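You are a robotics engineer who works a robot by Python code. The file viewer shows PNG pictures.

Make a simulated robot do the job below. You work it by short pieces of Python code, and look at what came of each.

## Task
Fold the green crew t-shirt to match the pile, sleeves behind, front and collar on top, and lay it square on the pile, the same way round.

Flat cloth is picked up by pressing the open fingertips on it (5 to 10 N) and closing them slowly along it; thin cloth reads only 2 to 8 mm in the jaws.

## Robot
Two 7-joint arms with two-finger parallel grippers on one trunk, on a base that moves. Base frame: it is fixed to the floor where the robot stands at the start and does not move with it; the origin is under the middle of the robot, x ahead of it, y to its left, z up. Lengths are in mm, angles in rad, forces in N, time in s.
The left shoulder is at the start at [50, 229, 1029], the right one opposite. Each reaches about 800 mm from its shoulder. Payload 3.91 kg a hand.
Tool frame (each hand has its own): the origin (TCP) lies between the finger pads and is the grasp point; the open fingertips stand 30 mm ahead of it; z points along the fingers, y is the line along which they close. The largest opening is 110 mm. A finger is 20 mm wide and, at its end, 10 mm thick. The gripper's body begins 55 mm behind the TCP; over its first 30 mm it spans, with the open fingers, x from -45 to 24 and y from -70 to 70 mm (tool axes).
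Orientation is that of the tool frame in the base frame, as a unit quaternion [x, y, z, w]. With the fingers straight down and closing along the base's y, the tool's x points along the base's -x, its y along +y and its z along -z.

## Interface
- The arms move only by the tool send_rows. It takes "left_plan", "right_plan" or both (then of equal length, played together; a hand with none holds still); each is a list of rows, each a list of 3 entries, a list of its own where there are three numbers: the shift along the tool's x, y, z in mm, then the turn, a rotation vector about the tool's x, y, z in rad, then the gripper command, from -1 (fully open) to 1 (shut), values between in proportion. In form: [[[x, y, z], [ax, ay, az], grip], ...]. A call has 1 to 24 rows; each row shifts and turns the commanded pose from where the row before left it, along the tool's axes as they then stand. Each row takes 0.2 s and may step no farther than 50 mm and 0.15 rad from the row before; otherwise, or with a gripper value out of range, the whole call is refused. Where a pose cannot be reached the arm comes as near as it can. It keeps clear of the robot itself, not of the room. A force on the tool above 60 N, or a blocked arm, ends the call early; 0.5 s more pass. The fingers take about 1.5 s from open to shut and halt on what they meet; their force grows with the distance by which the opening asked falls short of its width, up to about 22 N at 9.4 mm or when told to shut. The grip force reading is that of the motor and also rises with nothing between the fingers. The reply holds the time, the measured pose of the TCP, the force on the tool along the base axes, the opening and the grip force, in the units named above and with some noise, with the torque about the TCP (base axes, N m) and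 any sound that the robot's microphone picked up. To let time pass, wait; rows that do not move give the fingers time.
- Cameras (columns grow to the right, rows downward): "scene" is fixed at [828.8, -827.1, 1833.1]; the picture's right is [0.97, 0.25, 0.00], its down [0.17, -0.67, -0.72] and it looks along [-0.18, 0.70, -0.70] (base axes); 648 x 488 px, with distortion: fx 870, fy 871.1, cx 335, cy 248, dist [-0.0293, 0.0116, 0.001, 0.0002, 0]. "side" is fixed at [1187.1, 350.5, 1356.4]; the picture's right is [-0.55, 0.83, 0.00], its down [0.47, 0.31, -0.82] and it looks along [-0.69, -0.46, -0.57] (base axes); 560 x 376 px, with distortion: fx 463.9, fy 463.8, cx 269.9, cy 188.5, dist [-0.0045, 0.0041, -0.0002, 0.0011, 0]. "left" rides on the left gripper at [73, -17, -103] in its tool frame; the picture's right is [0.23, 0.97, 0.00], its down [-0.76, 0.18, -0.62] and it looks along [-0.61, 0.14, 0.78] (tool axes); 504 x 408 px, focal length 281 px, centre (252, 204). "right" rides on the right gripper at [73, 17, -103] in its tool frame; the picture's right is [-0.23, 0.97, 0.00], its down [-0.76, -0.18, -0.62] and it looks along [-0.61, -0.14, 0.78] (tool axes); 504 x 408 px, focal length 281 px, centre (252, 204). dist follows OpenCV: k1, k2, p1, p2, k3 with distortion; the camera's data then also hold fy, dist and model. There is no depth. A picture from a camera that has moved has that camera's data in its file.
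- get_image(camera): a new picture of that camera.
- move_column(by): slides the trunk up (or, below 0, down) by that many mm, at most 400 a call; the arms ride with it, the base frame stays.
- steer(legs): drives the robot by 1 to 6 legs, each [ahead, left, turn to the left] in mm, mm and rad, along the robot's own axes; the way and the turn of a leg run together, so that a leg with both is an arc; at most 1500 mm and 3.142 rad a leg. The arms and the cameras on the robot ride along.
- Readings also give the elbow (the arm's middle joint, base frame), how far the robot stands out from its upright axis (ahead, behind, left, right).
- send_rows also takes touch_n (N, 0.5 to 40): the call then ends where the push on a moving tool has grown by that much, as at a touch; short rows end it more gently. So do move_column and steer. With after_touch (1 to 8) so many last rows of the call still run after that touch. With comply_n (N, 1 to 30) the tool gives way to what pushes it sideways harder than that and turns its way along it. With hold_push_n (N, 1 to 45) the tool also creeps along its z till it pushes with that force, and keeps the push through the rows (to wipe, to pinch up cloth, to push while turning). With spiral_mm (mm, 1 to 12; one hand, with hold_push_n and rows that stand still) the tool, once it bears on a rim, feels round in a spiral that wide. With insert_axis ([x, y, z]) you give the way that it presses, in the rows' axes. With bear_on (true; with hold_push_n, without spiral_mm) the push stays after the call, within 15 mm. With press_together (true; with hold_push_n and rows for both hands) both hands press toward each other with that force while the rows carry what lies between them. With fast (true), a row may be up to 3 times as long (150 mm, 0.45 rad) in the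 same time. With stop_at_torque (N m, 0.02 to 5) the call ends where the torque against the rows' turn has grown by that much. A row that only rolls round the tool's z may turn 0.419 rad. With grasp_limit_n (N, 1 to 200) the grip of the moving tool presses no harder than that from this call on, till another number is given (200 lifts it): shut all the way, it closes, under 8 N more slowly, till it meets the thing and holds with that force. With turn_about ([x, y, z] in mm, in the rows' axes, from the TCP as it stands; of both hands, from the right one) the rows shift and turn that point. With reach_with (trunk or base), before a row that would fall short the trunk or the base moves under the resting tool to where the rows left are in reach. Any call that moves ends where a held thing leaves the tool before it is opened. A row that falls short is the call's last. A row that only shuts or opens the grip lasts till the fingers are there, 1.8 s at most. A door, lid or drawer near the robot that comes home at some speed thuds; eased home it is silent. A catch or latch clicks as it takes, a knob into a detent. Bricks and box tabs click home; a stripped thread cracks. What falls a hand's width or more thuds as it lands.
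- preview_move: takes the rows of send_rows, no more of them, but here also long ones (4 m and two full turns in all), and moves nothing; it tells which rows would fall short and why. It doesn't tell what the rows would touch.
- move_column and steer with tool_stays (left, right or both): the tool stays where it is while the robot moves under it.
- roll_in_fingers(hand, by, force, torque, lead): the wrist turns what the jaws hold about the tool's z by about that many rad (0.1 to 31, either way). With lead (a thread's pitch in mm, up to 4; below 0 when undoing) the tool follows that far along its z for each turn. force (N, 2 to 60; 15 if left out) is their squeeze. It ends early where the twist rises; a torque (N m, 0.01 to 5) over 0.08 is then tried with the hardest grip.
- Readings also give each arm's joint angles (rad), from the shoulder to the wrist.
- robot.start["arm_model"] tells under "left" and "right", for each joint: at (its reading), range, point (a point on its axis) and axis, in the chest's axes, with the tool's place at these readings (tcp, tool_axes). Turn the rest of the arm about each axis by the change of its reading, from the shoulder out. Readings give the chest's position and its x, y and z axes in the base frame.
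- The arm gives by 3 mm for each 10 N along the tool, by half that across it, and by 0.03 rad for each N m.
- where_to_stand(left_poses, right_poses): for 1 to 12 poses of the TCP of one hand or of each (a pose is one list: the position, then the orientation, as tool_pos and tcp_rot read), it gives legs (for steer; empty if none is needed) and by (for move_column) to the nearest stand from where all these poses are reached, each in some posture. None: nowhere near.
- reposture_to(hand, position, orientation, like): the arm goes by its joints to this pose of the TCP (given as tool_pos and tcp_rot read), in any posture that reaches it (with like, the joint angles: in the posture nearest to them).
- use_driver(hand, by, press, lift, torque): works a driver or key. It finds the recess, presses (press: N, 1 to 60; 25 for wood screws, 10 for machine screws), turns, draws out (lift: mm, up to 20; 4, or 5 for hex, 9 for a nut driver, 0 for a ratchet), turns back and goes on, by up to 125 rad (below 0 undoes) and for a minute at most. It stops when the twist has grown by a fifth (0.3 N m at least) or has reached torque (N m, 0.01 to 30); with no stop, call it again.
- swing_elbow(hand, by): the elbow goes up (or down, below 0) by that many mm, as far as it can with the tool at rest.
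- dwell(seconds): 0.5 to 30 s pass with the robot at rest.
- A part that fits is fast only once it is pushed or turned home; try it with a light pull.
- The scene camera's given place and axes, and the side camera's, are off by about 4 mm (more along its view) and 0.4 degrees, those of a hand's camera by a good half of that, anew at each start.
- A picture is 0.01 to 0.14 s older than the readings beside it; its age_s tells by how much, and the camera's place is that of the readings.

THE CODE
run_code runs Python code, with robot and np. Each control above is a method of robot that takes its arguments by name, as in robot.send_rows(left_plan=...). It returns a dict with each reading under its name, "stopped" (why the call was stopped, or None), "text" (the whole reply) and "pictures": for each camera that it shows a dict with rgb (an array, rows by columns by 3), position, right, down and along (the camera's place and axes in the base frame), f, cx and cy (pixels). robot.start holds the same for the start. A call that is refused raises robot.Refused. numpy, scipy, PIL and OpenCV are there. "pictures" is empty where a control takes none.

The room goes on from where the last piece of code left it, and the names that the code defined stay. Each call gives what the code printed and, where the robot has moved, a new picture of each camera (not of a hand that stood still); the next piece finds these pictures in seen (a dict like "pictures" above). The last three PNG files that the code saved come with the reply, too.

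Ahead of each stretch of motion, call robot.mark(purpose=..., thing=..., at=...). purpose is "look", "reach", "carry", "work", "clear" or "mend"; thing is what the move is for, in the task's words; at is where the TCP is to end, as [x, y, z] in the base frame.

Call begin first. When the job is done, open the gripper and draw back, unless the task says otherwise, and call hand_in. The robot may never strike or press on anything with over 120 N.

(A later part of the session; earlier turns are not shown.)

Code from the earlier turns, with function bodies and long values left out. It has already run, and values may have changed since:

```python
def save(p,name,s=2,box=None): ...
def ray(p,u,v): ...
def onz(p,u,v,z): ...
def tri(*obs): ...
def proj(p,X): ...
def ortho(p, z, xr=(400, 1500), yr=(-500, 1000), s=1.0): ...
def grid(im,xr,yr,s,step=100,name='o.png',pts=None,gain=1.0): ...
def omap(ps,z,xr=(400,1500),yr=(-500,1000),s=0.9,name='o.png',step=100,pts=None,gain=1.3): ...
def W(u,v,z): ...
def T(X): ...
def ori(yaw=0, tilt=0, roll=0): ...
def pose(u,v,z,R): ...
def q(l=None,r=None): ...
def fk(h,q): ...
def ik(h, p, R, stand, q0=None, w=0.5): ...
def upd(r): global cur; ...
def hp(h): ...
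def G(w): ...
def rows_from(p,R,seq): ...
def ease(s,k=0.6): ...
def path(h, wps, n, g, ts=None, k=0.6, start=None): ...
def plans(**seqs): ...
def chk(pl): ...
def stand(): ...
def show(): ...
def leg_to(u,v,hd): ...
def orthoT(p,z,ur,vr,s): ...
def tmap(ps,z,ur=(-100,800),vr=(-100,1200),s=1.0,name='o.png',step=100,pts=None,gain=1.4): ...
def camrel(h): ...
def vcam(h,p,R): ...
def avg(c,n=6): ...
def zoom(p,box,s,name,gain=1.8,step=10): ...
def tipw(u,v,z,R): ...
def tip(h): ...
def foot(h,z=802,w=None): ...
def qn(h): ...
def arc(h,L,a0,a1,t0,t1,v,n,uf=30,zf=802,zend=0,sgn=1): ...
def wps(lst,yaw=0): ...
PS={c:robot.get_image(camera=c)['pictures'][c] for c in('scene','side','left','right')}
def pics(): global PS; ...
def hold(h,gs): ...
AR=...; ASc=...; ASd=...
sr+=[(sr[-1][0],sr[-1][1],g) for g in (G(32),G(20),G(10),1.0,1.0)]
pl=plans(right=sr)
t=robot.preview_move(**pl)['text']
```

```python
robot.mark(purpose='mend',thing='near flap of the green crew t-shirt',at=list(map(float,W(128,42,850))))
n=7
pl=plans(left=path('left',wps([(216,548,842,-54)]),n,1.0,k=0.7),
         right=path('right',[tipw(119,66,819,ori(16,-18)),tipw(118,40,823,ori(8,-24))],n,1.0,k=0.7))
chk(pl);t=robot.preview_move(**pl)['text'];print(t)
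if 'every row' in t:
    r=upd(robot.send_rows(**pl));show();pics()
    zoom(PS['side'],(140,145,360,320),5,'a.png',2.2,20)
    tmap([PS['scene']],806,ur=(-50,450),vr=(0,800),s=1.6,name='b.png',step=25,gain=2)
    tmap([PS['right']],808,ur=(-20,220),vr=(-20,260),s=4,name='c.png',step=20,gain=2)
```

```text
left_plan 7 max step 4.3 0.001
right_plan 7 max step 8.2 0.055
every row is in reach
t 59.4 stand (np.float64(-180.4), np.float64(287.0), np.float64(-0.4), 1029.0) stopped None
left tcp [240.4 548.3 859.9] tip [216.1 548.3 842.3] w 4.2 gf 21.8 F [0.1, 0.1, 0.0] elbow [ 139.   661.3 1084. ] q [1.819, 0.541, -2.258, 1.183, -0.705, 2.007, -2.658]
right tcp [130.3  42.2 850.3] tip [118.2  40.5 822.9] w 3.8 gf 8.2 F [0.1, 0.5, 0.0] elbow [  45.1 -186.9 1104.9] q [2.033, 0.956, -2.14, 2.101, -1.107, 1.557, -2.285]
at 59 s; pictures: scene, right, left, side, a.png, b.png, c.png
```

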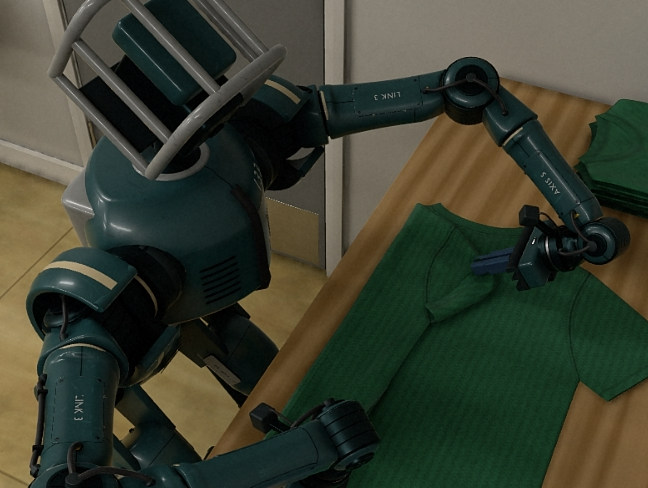

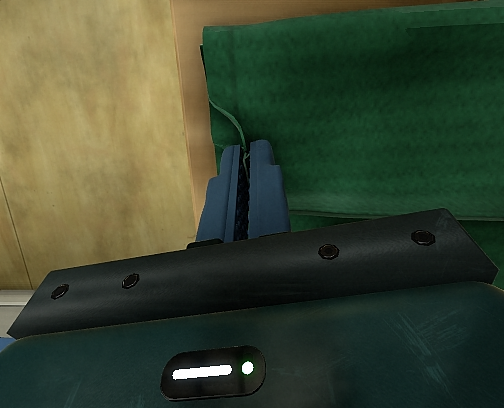

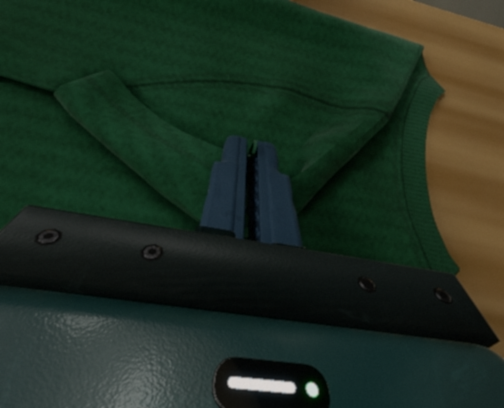

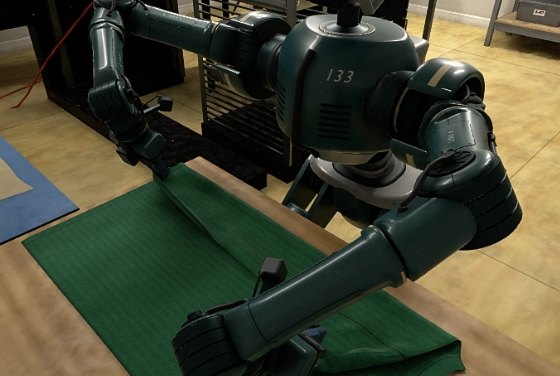

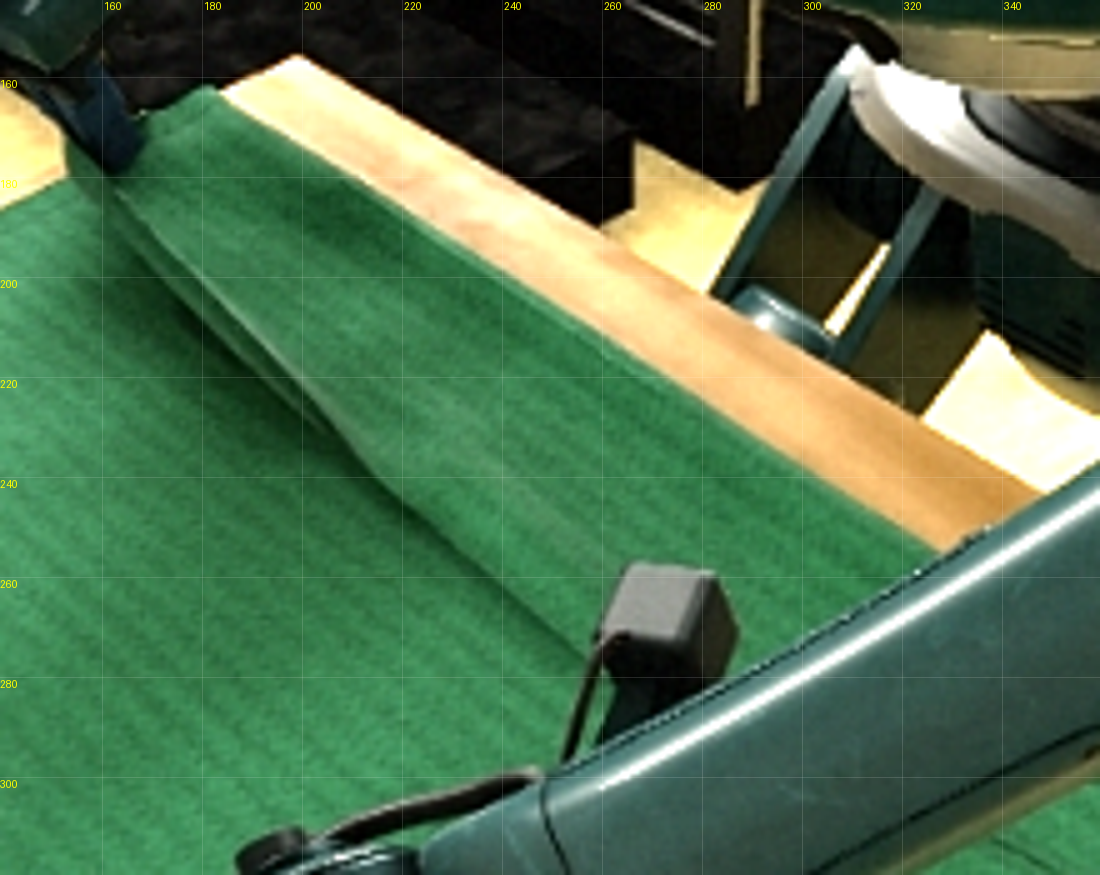

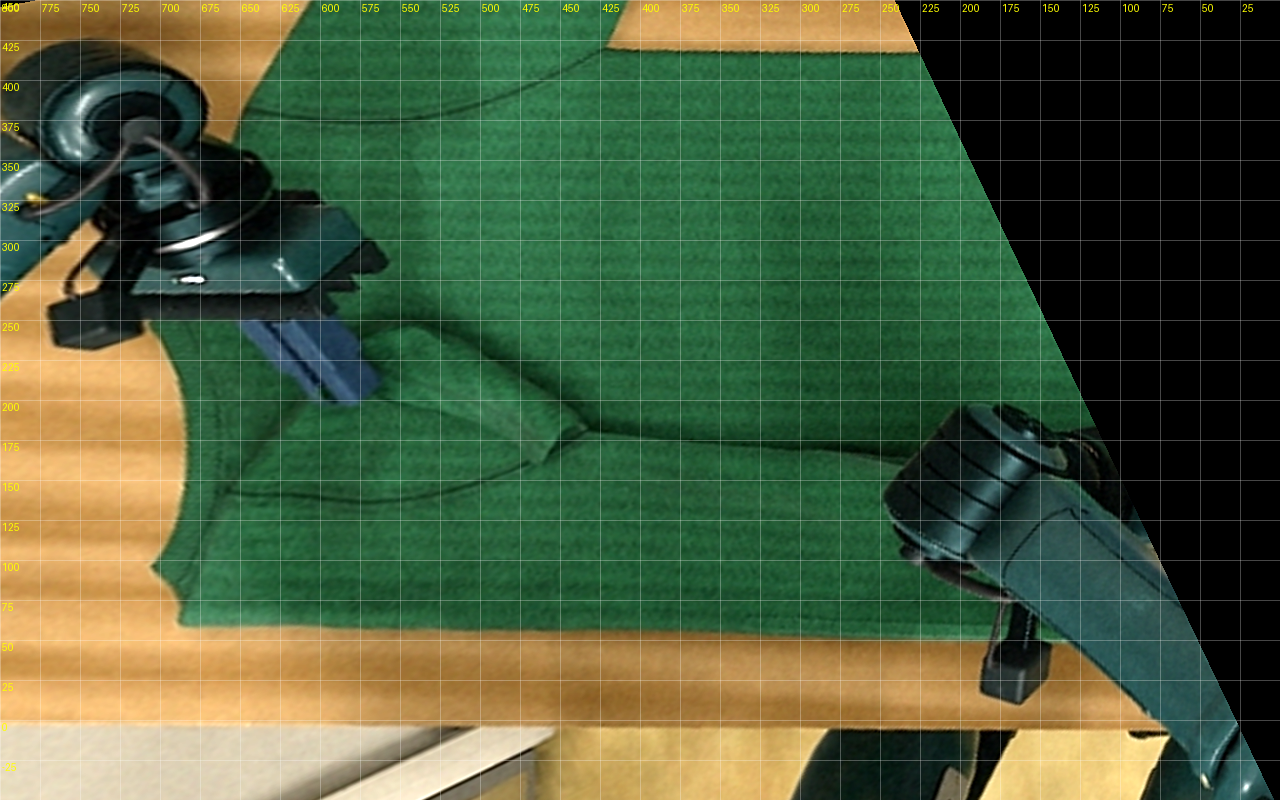

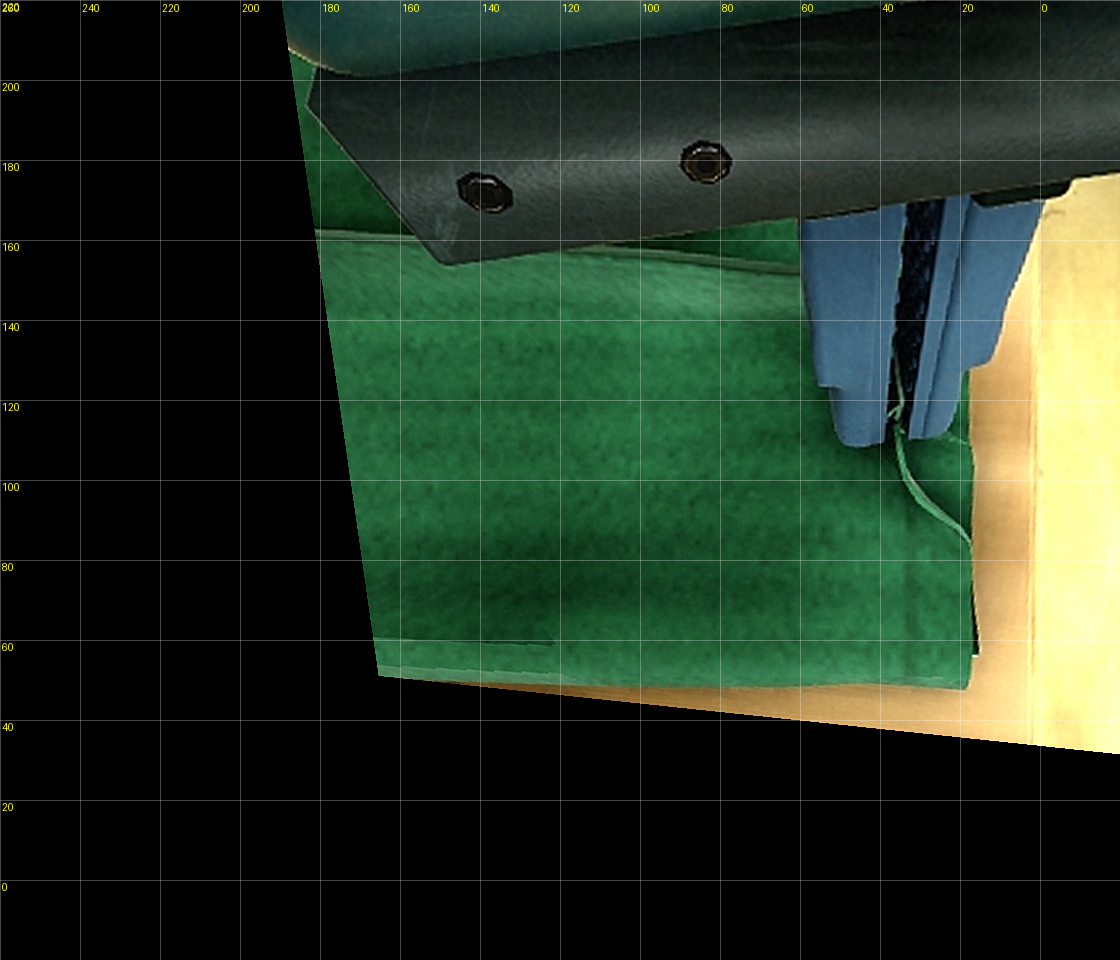

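```python
robot.mark(purpose='mend',thing='near flap of the green crew t-shirt',at=list(map(float,W(12,520,1028))))
n=12
pl=plans(left=path('left',wps([(195,542,905,-50),(125,528,975,-42),(50,520,1003,-35),(-2,520,1003,-30)]),n,1.0,k=0.7),
         right=path('right',[tipw(105,40,846,ori(6,-25)),tipw(76,39,872,ori(4,-27)),tipw(46,38,884,ori(2,-30)),tipw(22,38,884,ori(0,-32))],n,1.0,k=0.7))
chk(pl);t=robot.preview_move(**pl)['text'];print(t)
if 'every row' in t:
    r=upd(robot.send_rows(**pl));show();pics()
    zoom(PS['side'],(130,100,500,376),3,'a.png',2.0,20)
    tmap([PS['left']],804,ur=(-50,250),vr=(200,800),s=2.2,name='b.png',step=25,gain=2)
    tmap([PS['right']],806,ur=(-40,220),vr=(-20,300),s=3,name='c.png',step=20,gain=2)
```

```text
left_plan 12 max step 36.9 0.05
right_plan 12 max step 14.4 0.025
every row is in reach
t 62.2 stand (np.float64(-180.4), np.float64(287.0), np.float64(-0.4), 1028.6) stopped None
left tcp [  12.6  518.9 1028.2] tip [  -2.2  518.8 1002.1] w 4.2 gf 22.4 F [0.0, 0.1, -0.4] elbow [ -40.9  779.8 1166.1] q [2.628, 1.075, -2.079, 2.29, -0.452, 1.838, -1.957]
right tcp [ 37.1  38.6 909.5] tip [ 21.2  38.6 884. ] w 3.8 gf 7.4 F [0.1, 0.3, -0.3] elbow [ -12.9 -219.5 1106.2] q [2.222, 1.152, -2.121, 2.347, -0.855, 1.693, -2.039]
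at 63 s; pictures: scene, right, left, side, a.png, b.png, c.png
```

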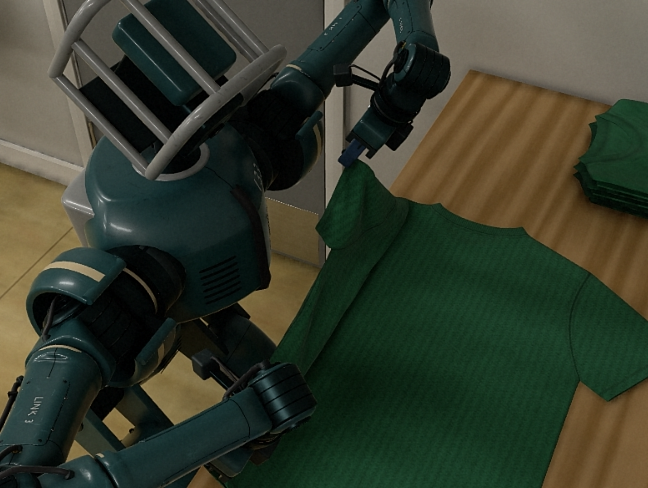

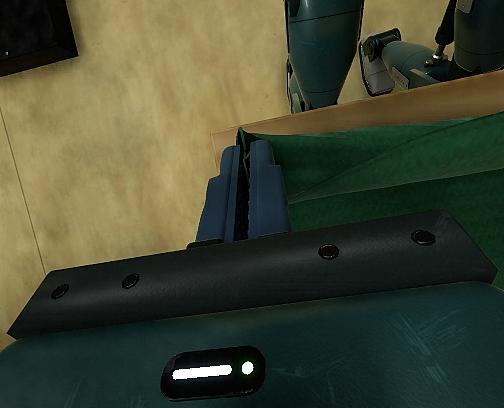

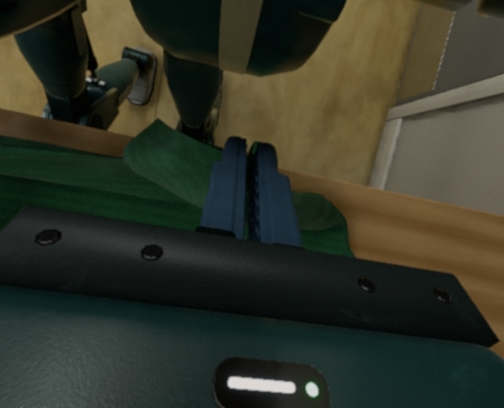

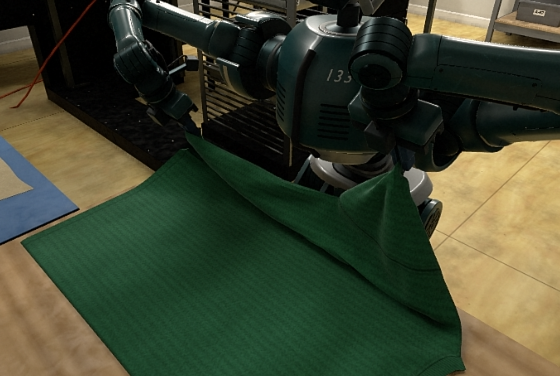

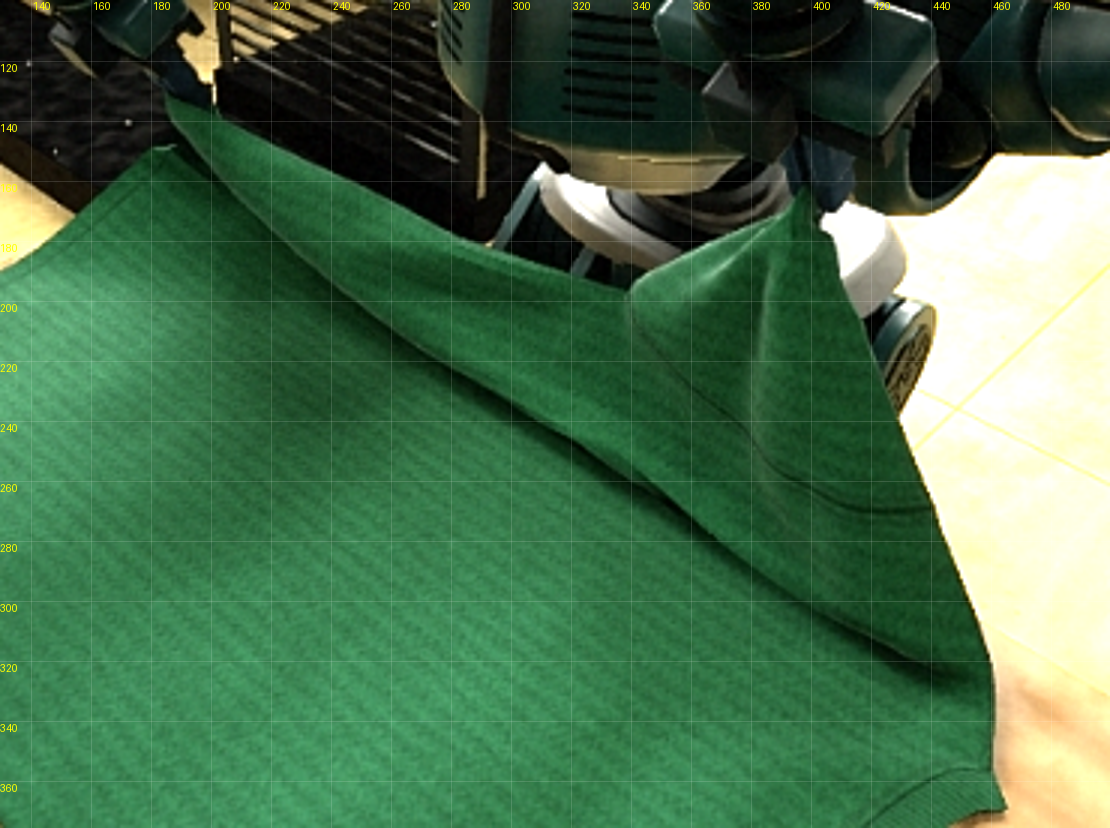

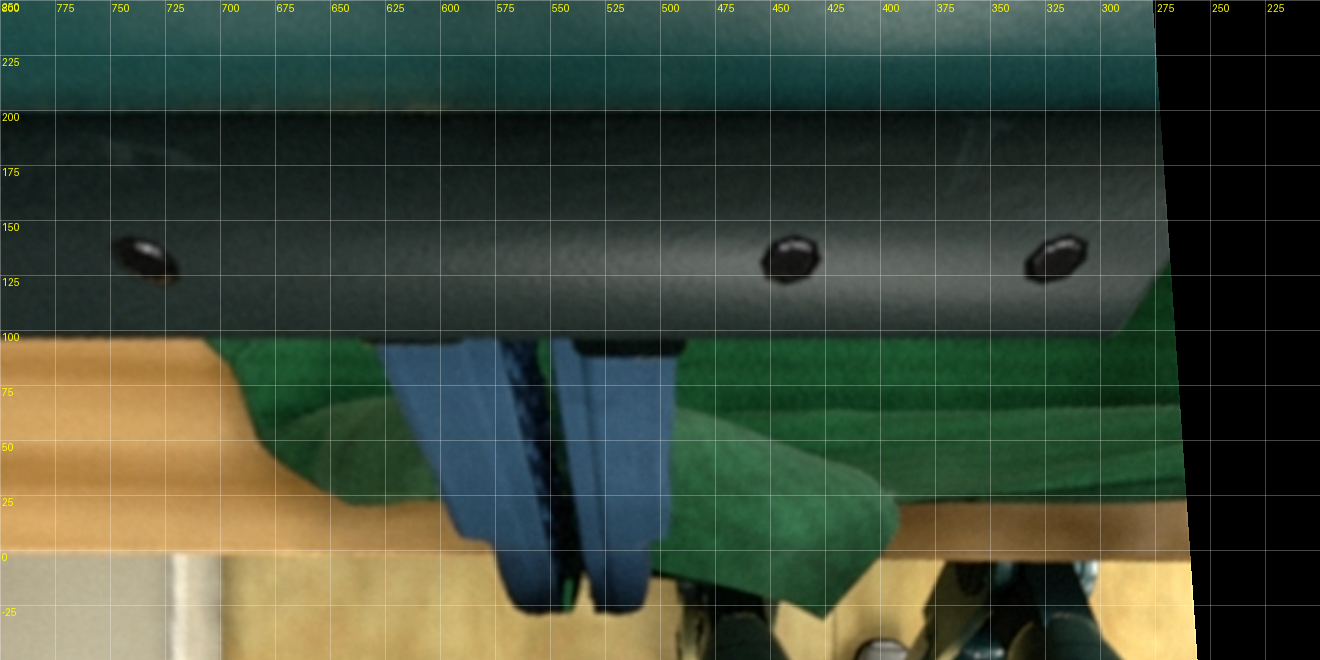

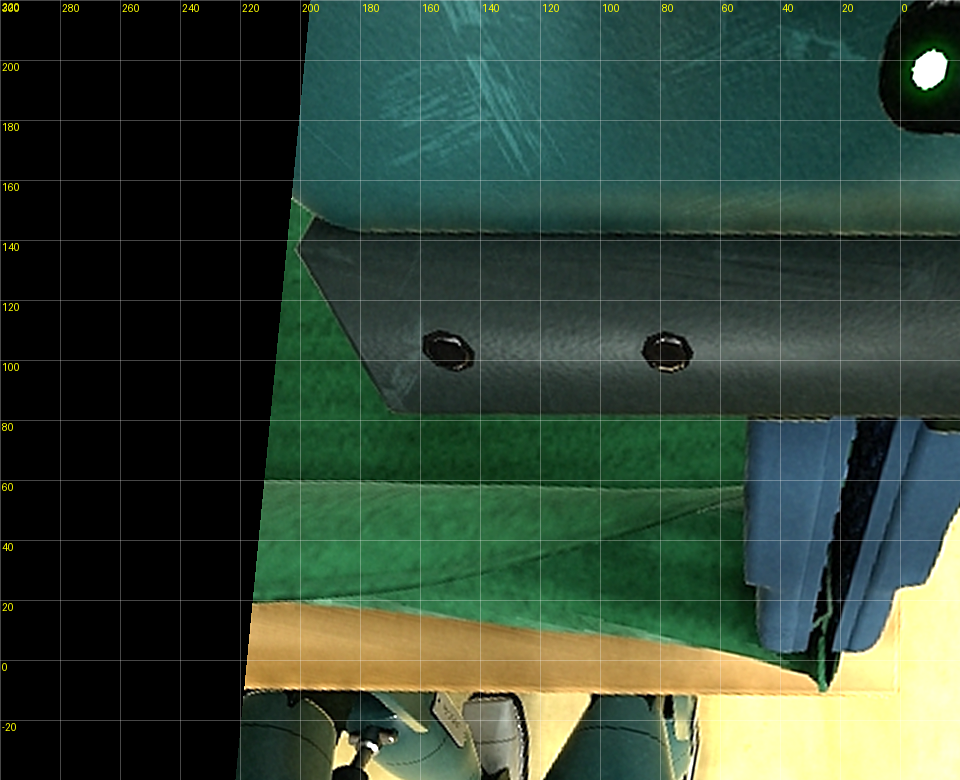

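```python
robot.mark(purpose='mend',thing='near flap of the green crew t-shirt',at=list(map(float,W(200,546,880))))
n=10
pl=plans(left=path('left',wps([(62,530,985,-44),(125,540,935,-54),(172,546,868,-60)]),n,1.0,k=0.7),
         right=path('right',[tipw(42,38,870,ori(2,-31)),tipw(62,39,856,ori(4,-30)),tipw(80,39,836,ori(6,-29))],n,1.0,k=0.7))
chk(pl);t=robot.preview_move(**pl)['text'];print(t)
if 'every row' in t:
    r=upd(robot.send_rows(**pl));show();pics()
    zoom(PS['side'],(130,100,500,376),3,'a.png',2.0,20)
    tmap([PS['scene']],806,ur=(-50,450),vr=(0,800),s=1.6,name='b.png',step=25,gain=2)
    tmap([PS['right']],806,ur=(-40,220),vr=(-20,300),s=3,name='c.png',step=20,gain=2)
```

```text
left_plan 10 max step 36.0 0.089
right_plan 10 max step 10.3 0.017
every row is in reach
t 65.1 stand (np.float64(-180.4), np.float64(287.0), np.float64(-0.4), 1028.8) stopped None
left tcp [198.1 546.9 882.7] tip [172.1 546.8 867.7] w 4.2 gf 22.0 F [-0.2, 0.0, 0.1] elbow [ 123.8  676.7 1107. ] q [1.922, 0.593, -2.349, 1.375, -0.592, 2.009, -2.587]
right tcp [ 95.3  40.2 862. ] tip [ 80.8  38.8 835.8] w 3.8 gf 7.5 F [-0.5, -0.1, -0.2] elbow [  31.5 -196.5 1103.9] q [2.061, 1.009, -2.145, 2.175, -1.026, 1.606, -2.215]
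at 65 s; pictures: scene, right, left, side, a.png, b.png, c.png
```

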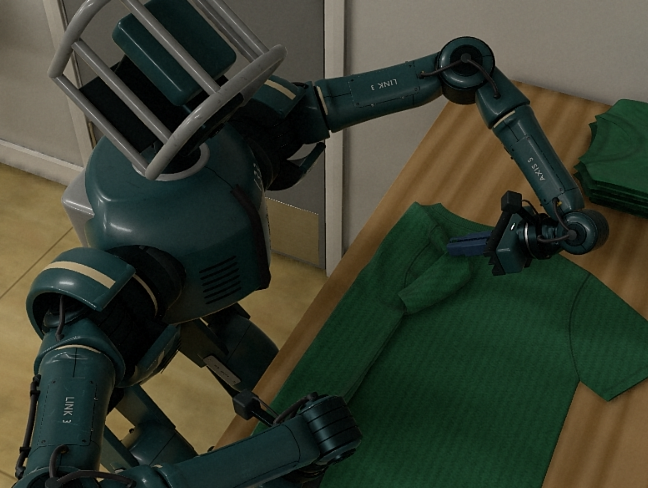

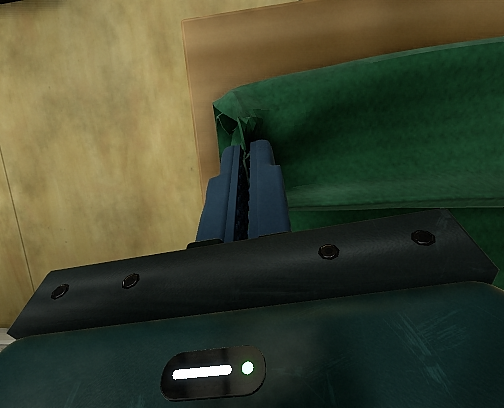

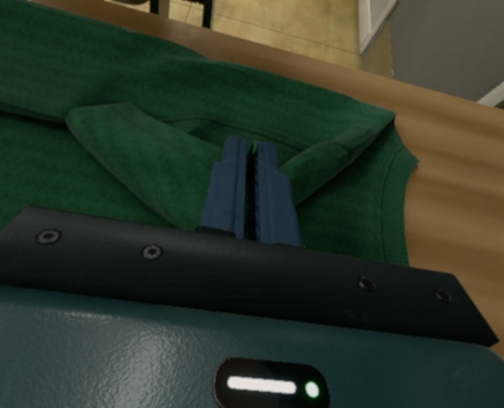

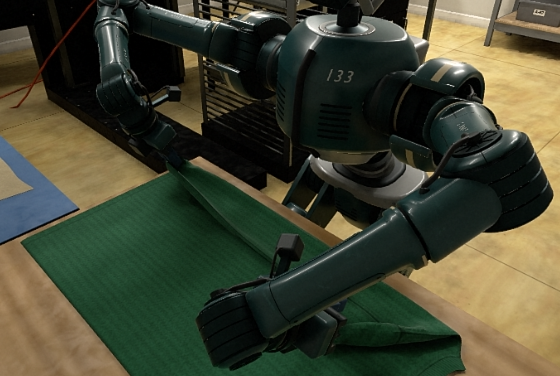

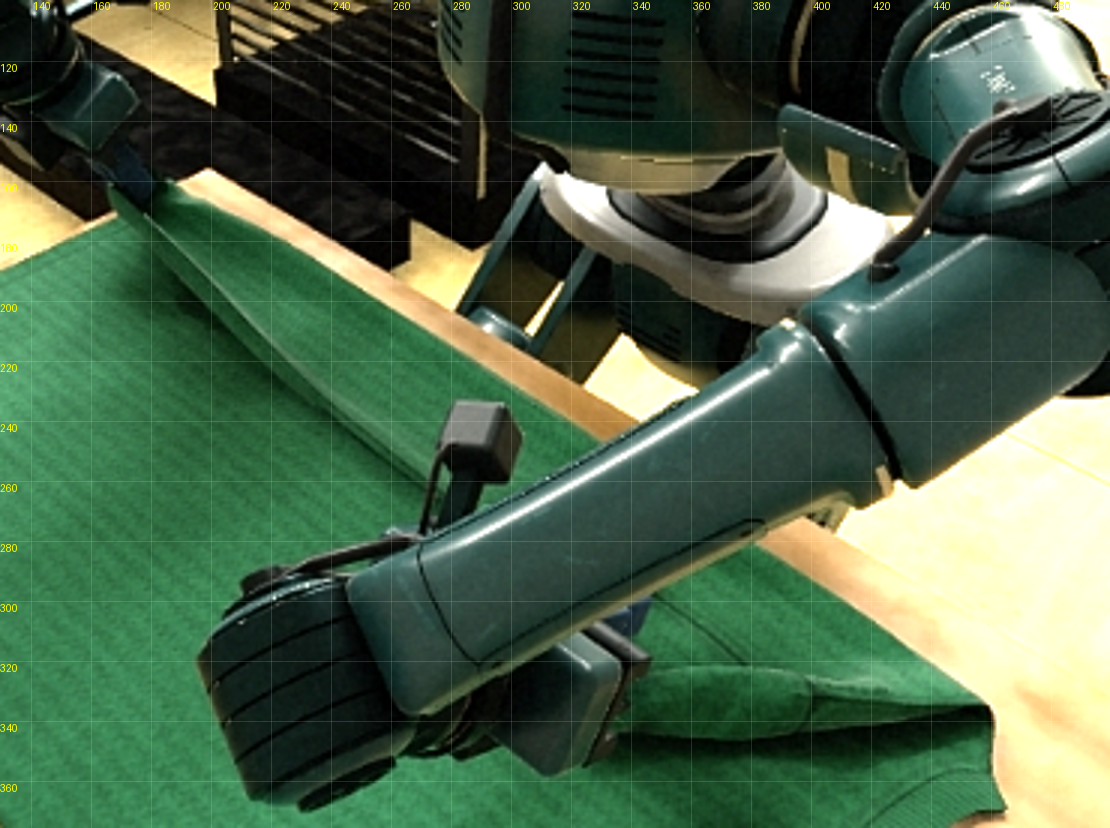

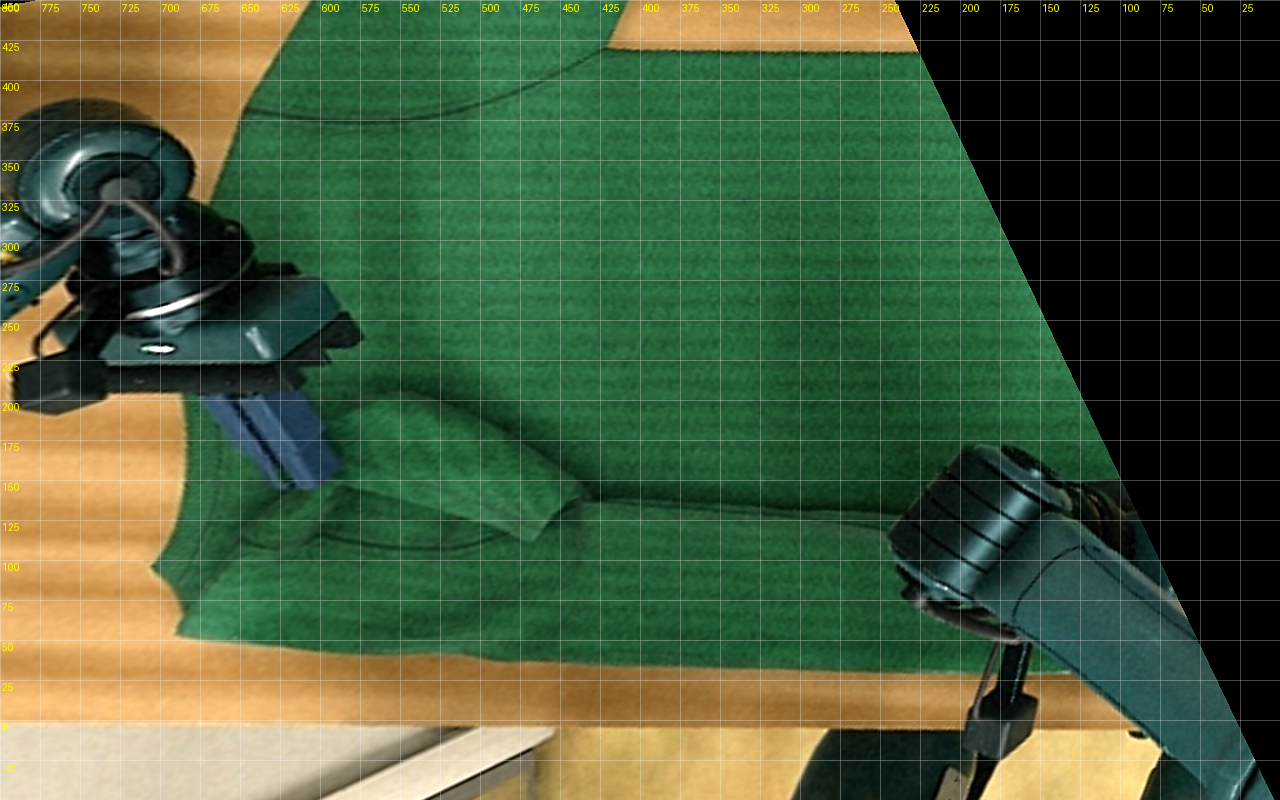

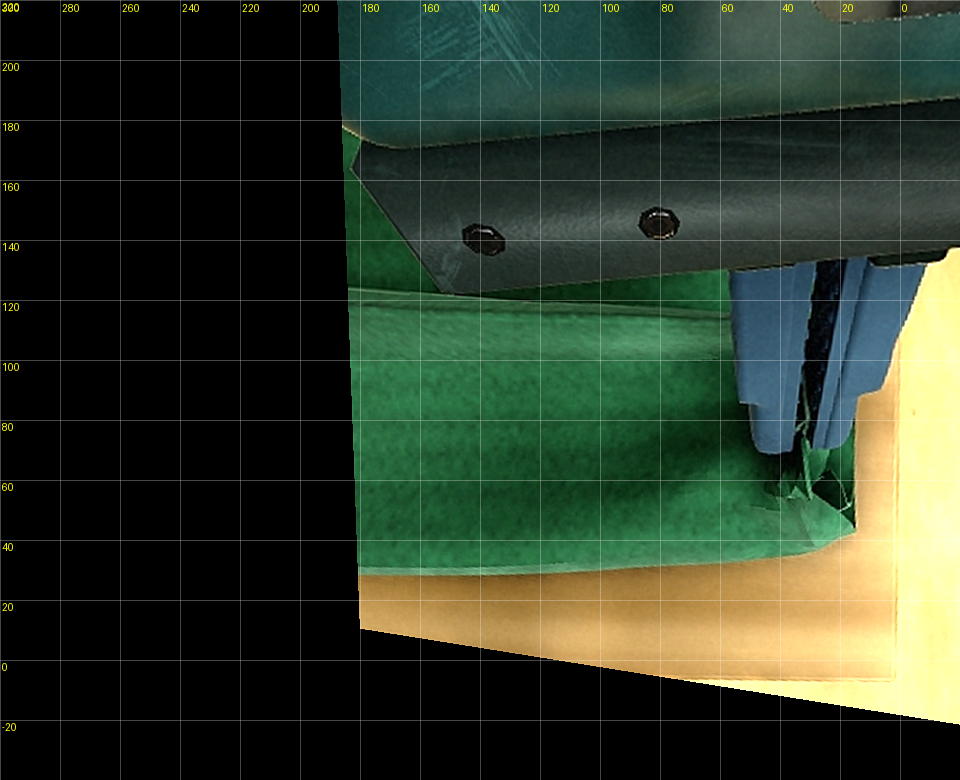

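```python
robot.mark(purpose='mend',thing='near flap of the green crew t-shirt',at=list(map(float,W(235,550,856))))
n=5
pl=plans(left=path('left',wps([(211,551,841,-58)]),n,1.0,k=0.7),
         right=path('right',[tipw(104,35,819,ori(8,-30))],n,1.0,k=0.7))
chk(pl);t=robot.preview_move(**pl)['text'];print(t)
if 'every row' in t:
    r=upd(robot.send_rows(**pl));show();pics()
    tmap([PS['scene']],806,ur=(-50,450),vr=(0,800),s=1.6,name='b.png',step=25,gain=2)
    tmap([PS['right']],806,ur=(-40,220),vr=(-20,300),s=3,name='c.png',step=20,gain=2)
```

```text
left_plan 5 max step 12.8 0.01
right_plan 5 max step 8.1 0.013
every row is in reach
t 66.7 stand (np.float64(-180.4), np.float64(287.0), np.float64(-0.4), 1028.8) stopped None
left tcp [236.6 551.4 857.1] tip [211.2 551.4 841.2] w 4.2 gf 22.1 F [-0.4, -0.1, 0.0] elbow [ 145.8  643.1 1093.1] q [1.852, 0.469, -2.426, 1.147, -0.593, 2.011, -2.747]
right tcp [118.8  37.5 844.9] tip [104.   35.3 818.9] w 3.8 gf 7.3 F [-0.1, 0.5, 0.0] elbow [  49.6 -185.  1100. ] q [2.0, 0.948, -2.152, 2.077, -1.061, 1.602, -2.307]
at 67 s; pictures: scene, right, left, side, b.png, c.png
```

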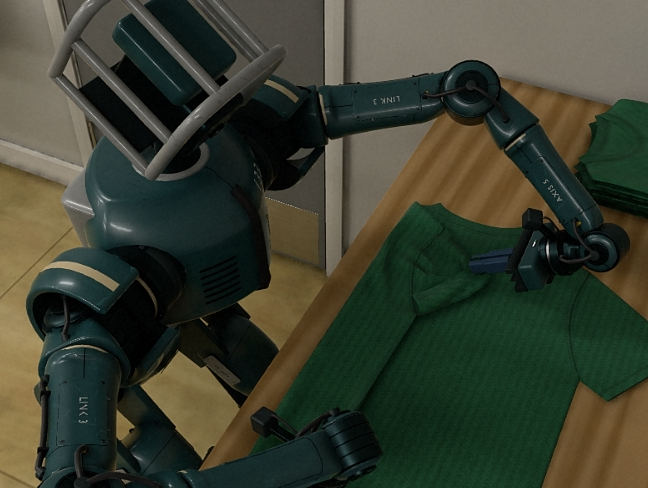

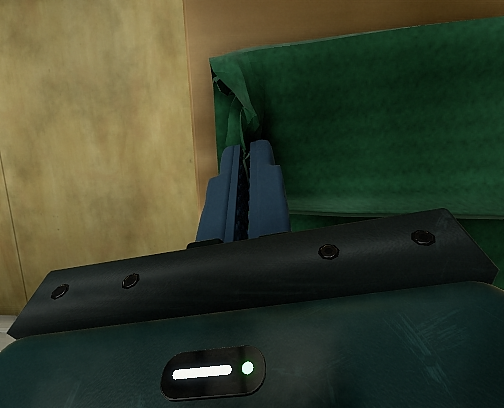

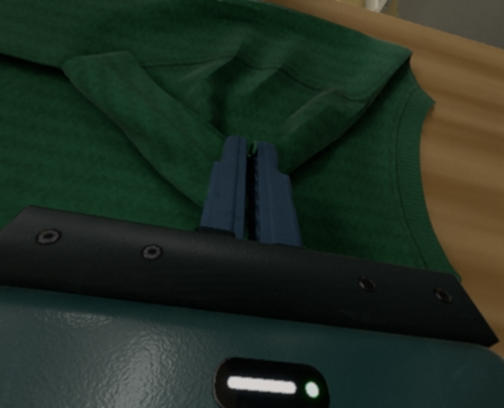

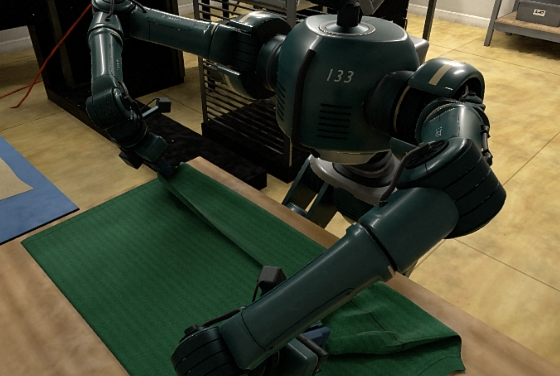

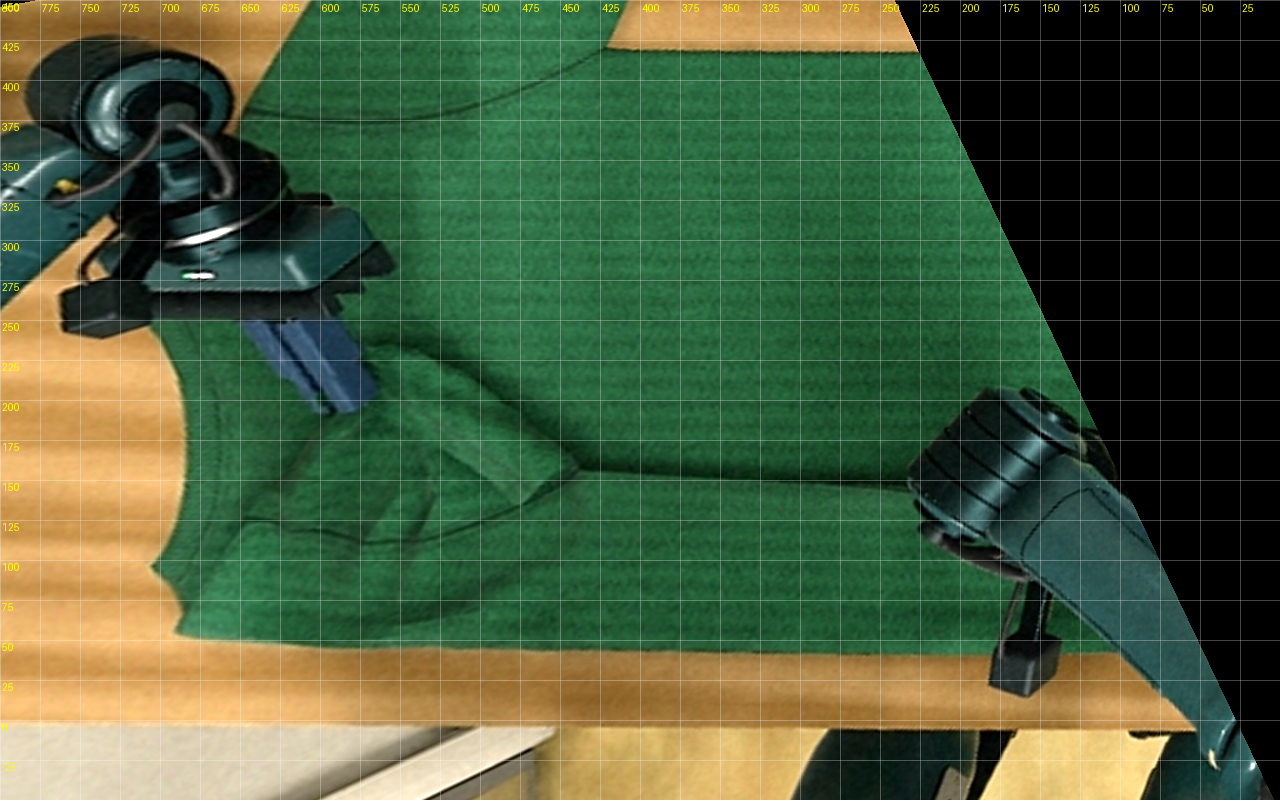

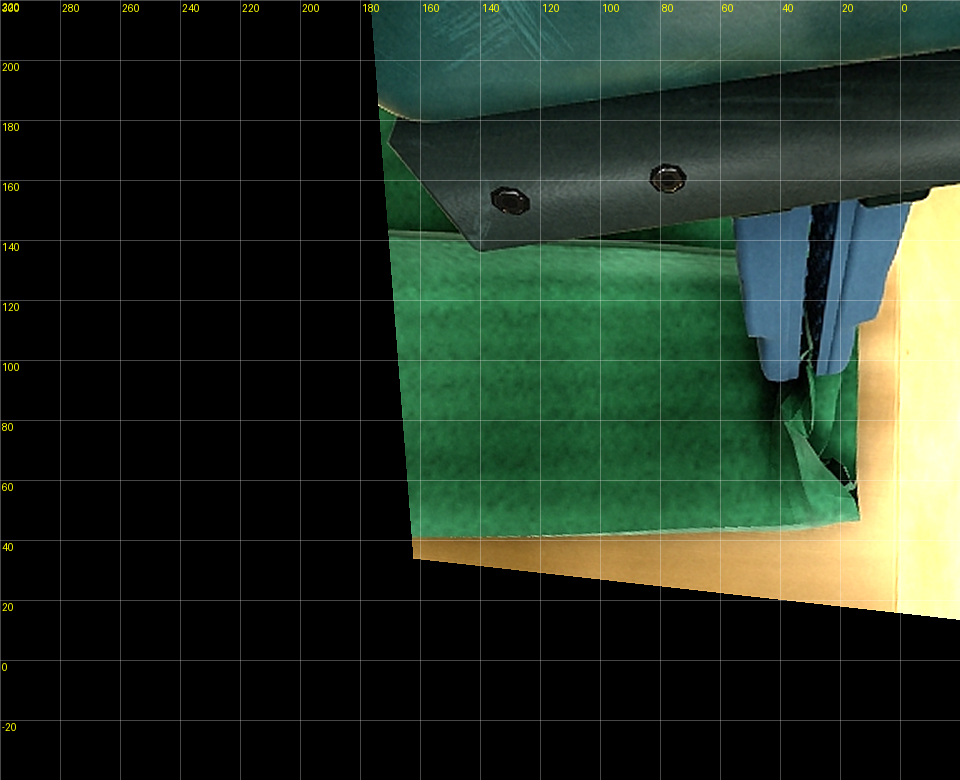

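```python
robot.mark(purpose='clear',thing='near flap of the green crew t-shirt',at=list(map(float,W(290,550,890))))
n=7
gl=[G(10),G(14),G(20),G(26),G(32),G(36),G(36)]
pl=plans(left=hold('left',[G(9)])+path('left',wps([(240,551,832,-55),(275,550,862,-38)]),n,gl,k=0.7),
         right=hold('right',[G(12)])+path('right',[tipw(135,30,822,ori(6,-30)),tipw(175,40,862,ori(0,-22))],n,gl,k=0.7))
chk(pl);t=robot.preview_move(**pl)['text'];print(t)
if 'every row' in t:
    r=upd(robot.send_rows(**pl));show();ASc=avg('scene',4);ASd=avg('side',4)
    zoom(ASc,(370,190,520,340),7,'a.png',2.6)
    zoom(ASd,(140,145,480,376),4,'b.png',2.2,20)
```

```text
left_plan 8 max step 14.5 0.083
right_plan 8 max step 15.9 0.051
every row is in reach
t 69.1 stand (np.float64(-180.4), np.float64(287.0), np.float64(-0.4), 1028.8) stopped None
left tcp [292.6 549.6 884.9] tip [274.1 549.7 861.3] w 36.1 gf 0.1 F [-0.2, 0.1, 0.1] elbow [ 137.   650.6 1111.2] q [1.916, 0.503, -2.26, 1.1, -0.785, 1.892, -2.723]
right tcp [186.7  39.8 889.4] tip [175.3  39.9 861.7] w 36.1 gf 0.0 F [-0.2, 0.1, -0.2] elbow [  54.6 -174.7 1116.9] q [2.059, 0.899, -2.077, 1.878, -1.019, 1.634, -2.288]
at 69 s; pictures: scene, right, left, side, a.png, b.png
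```

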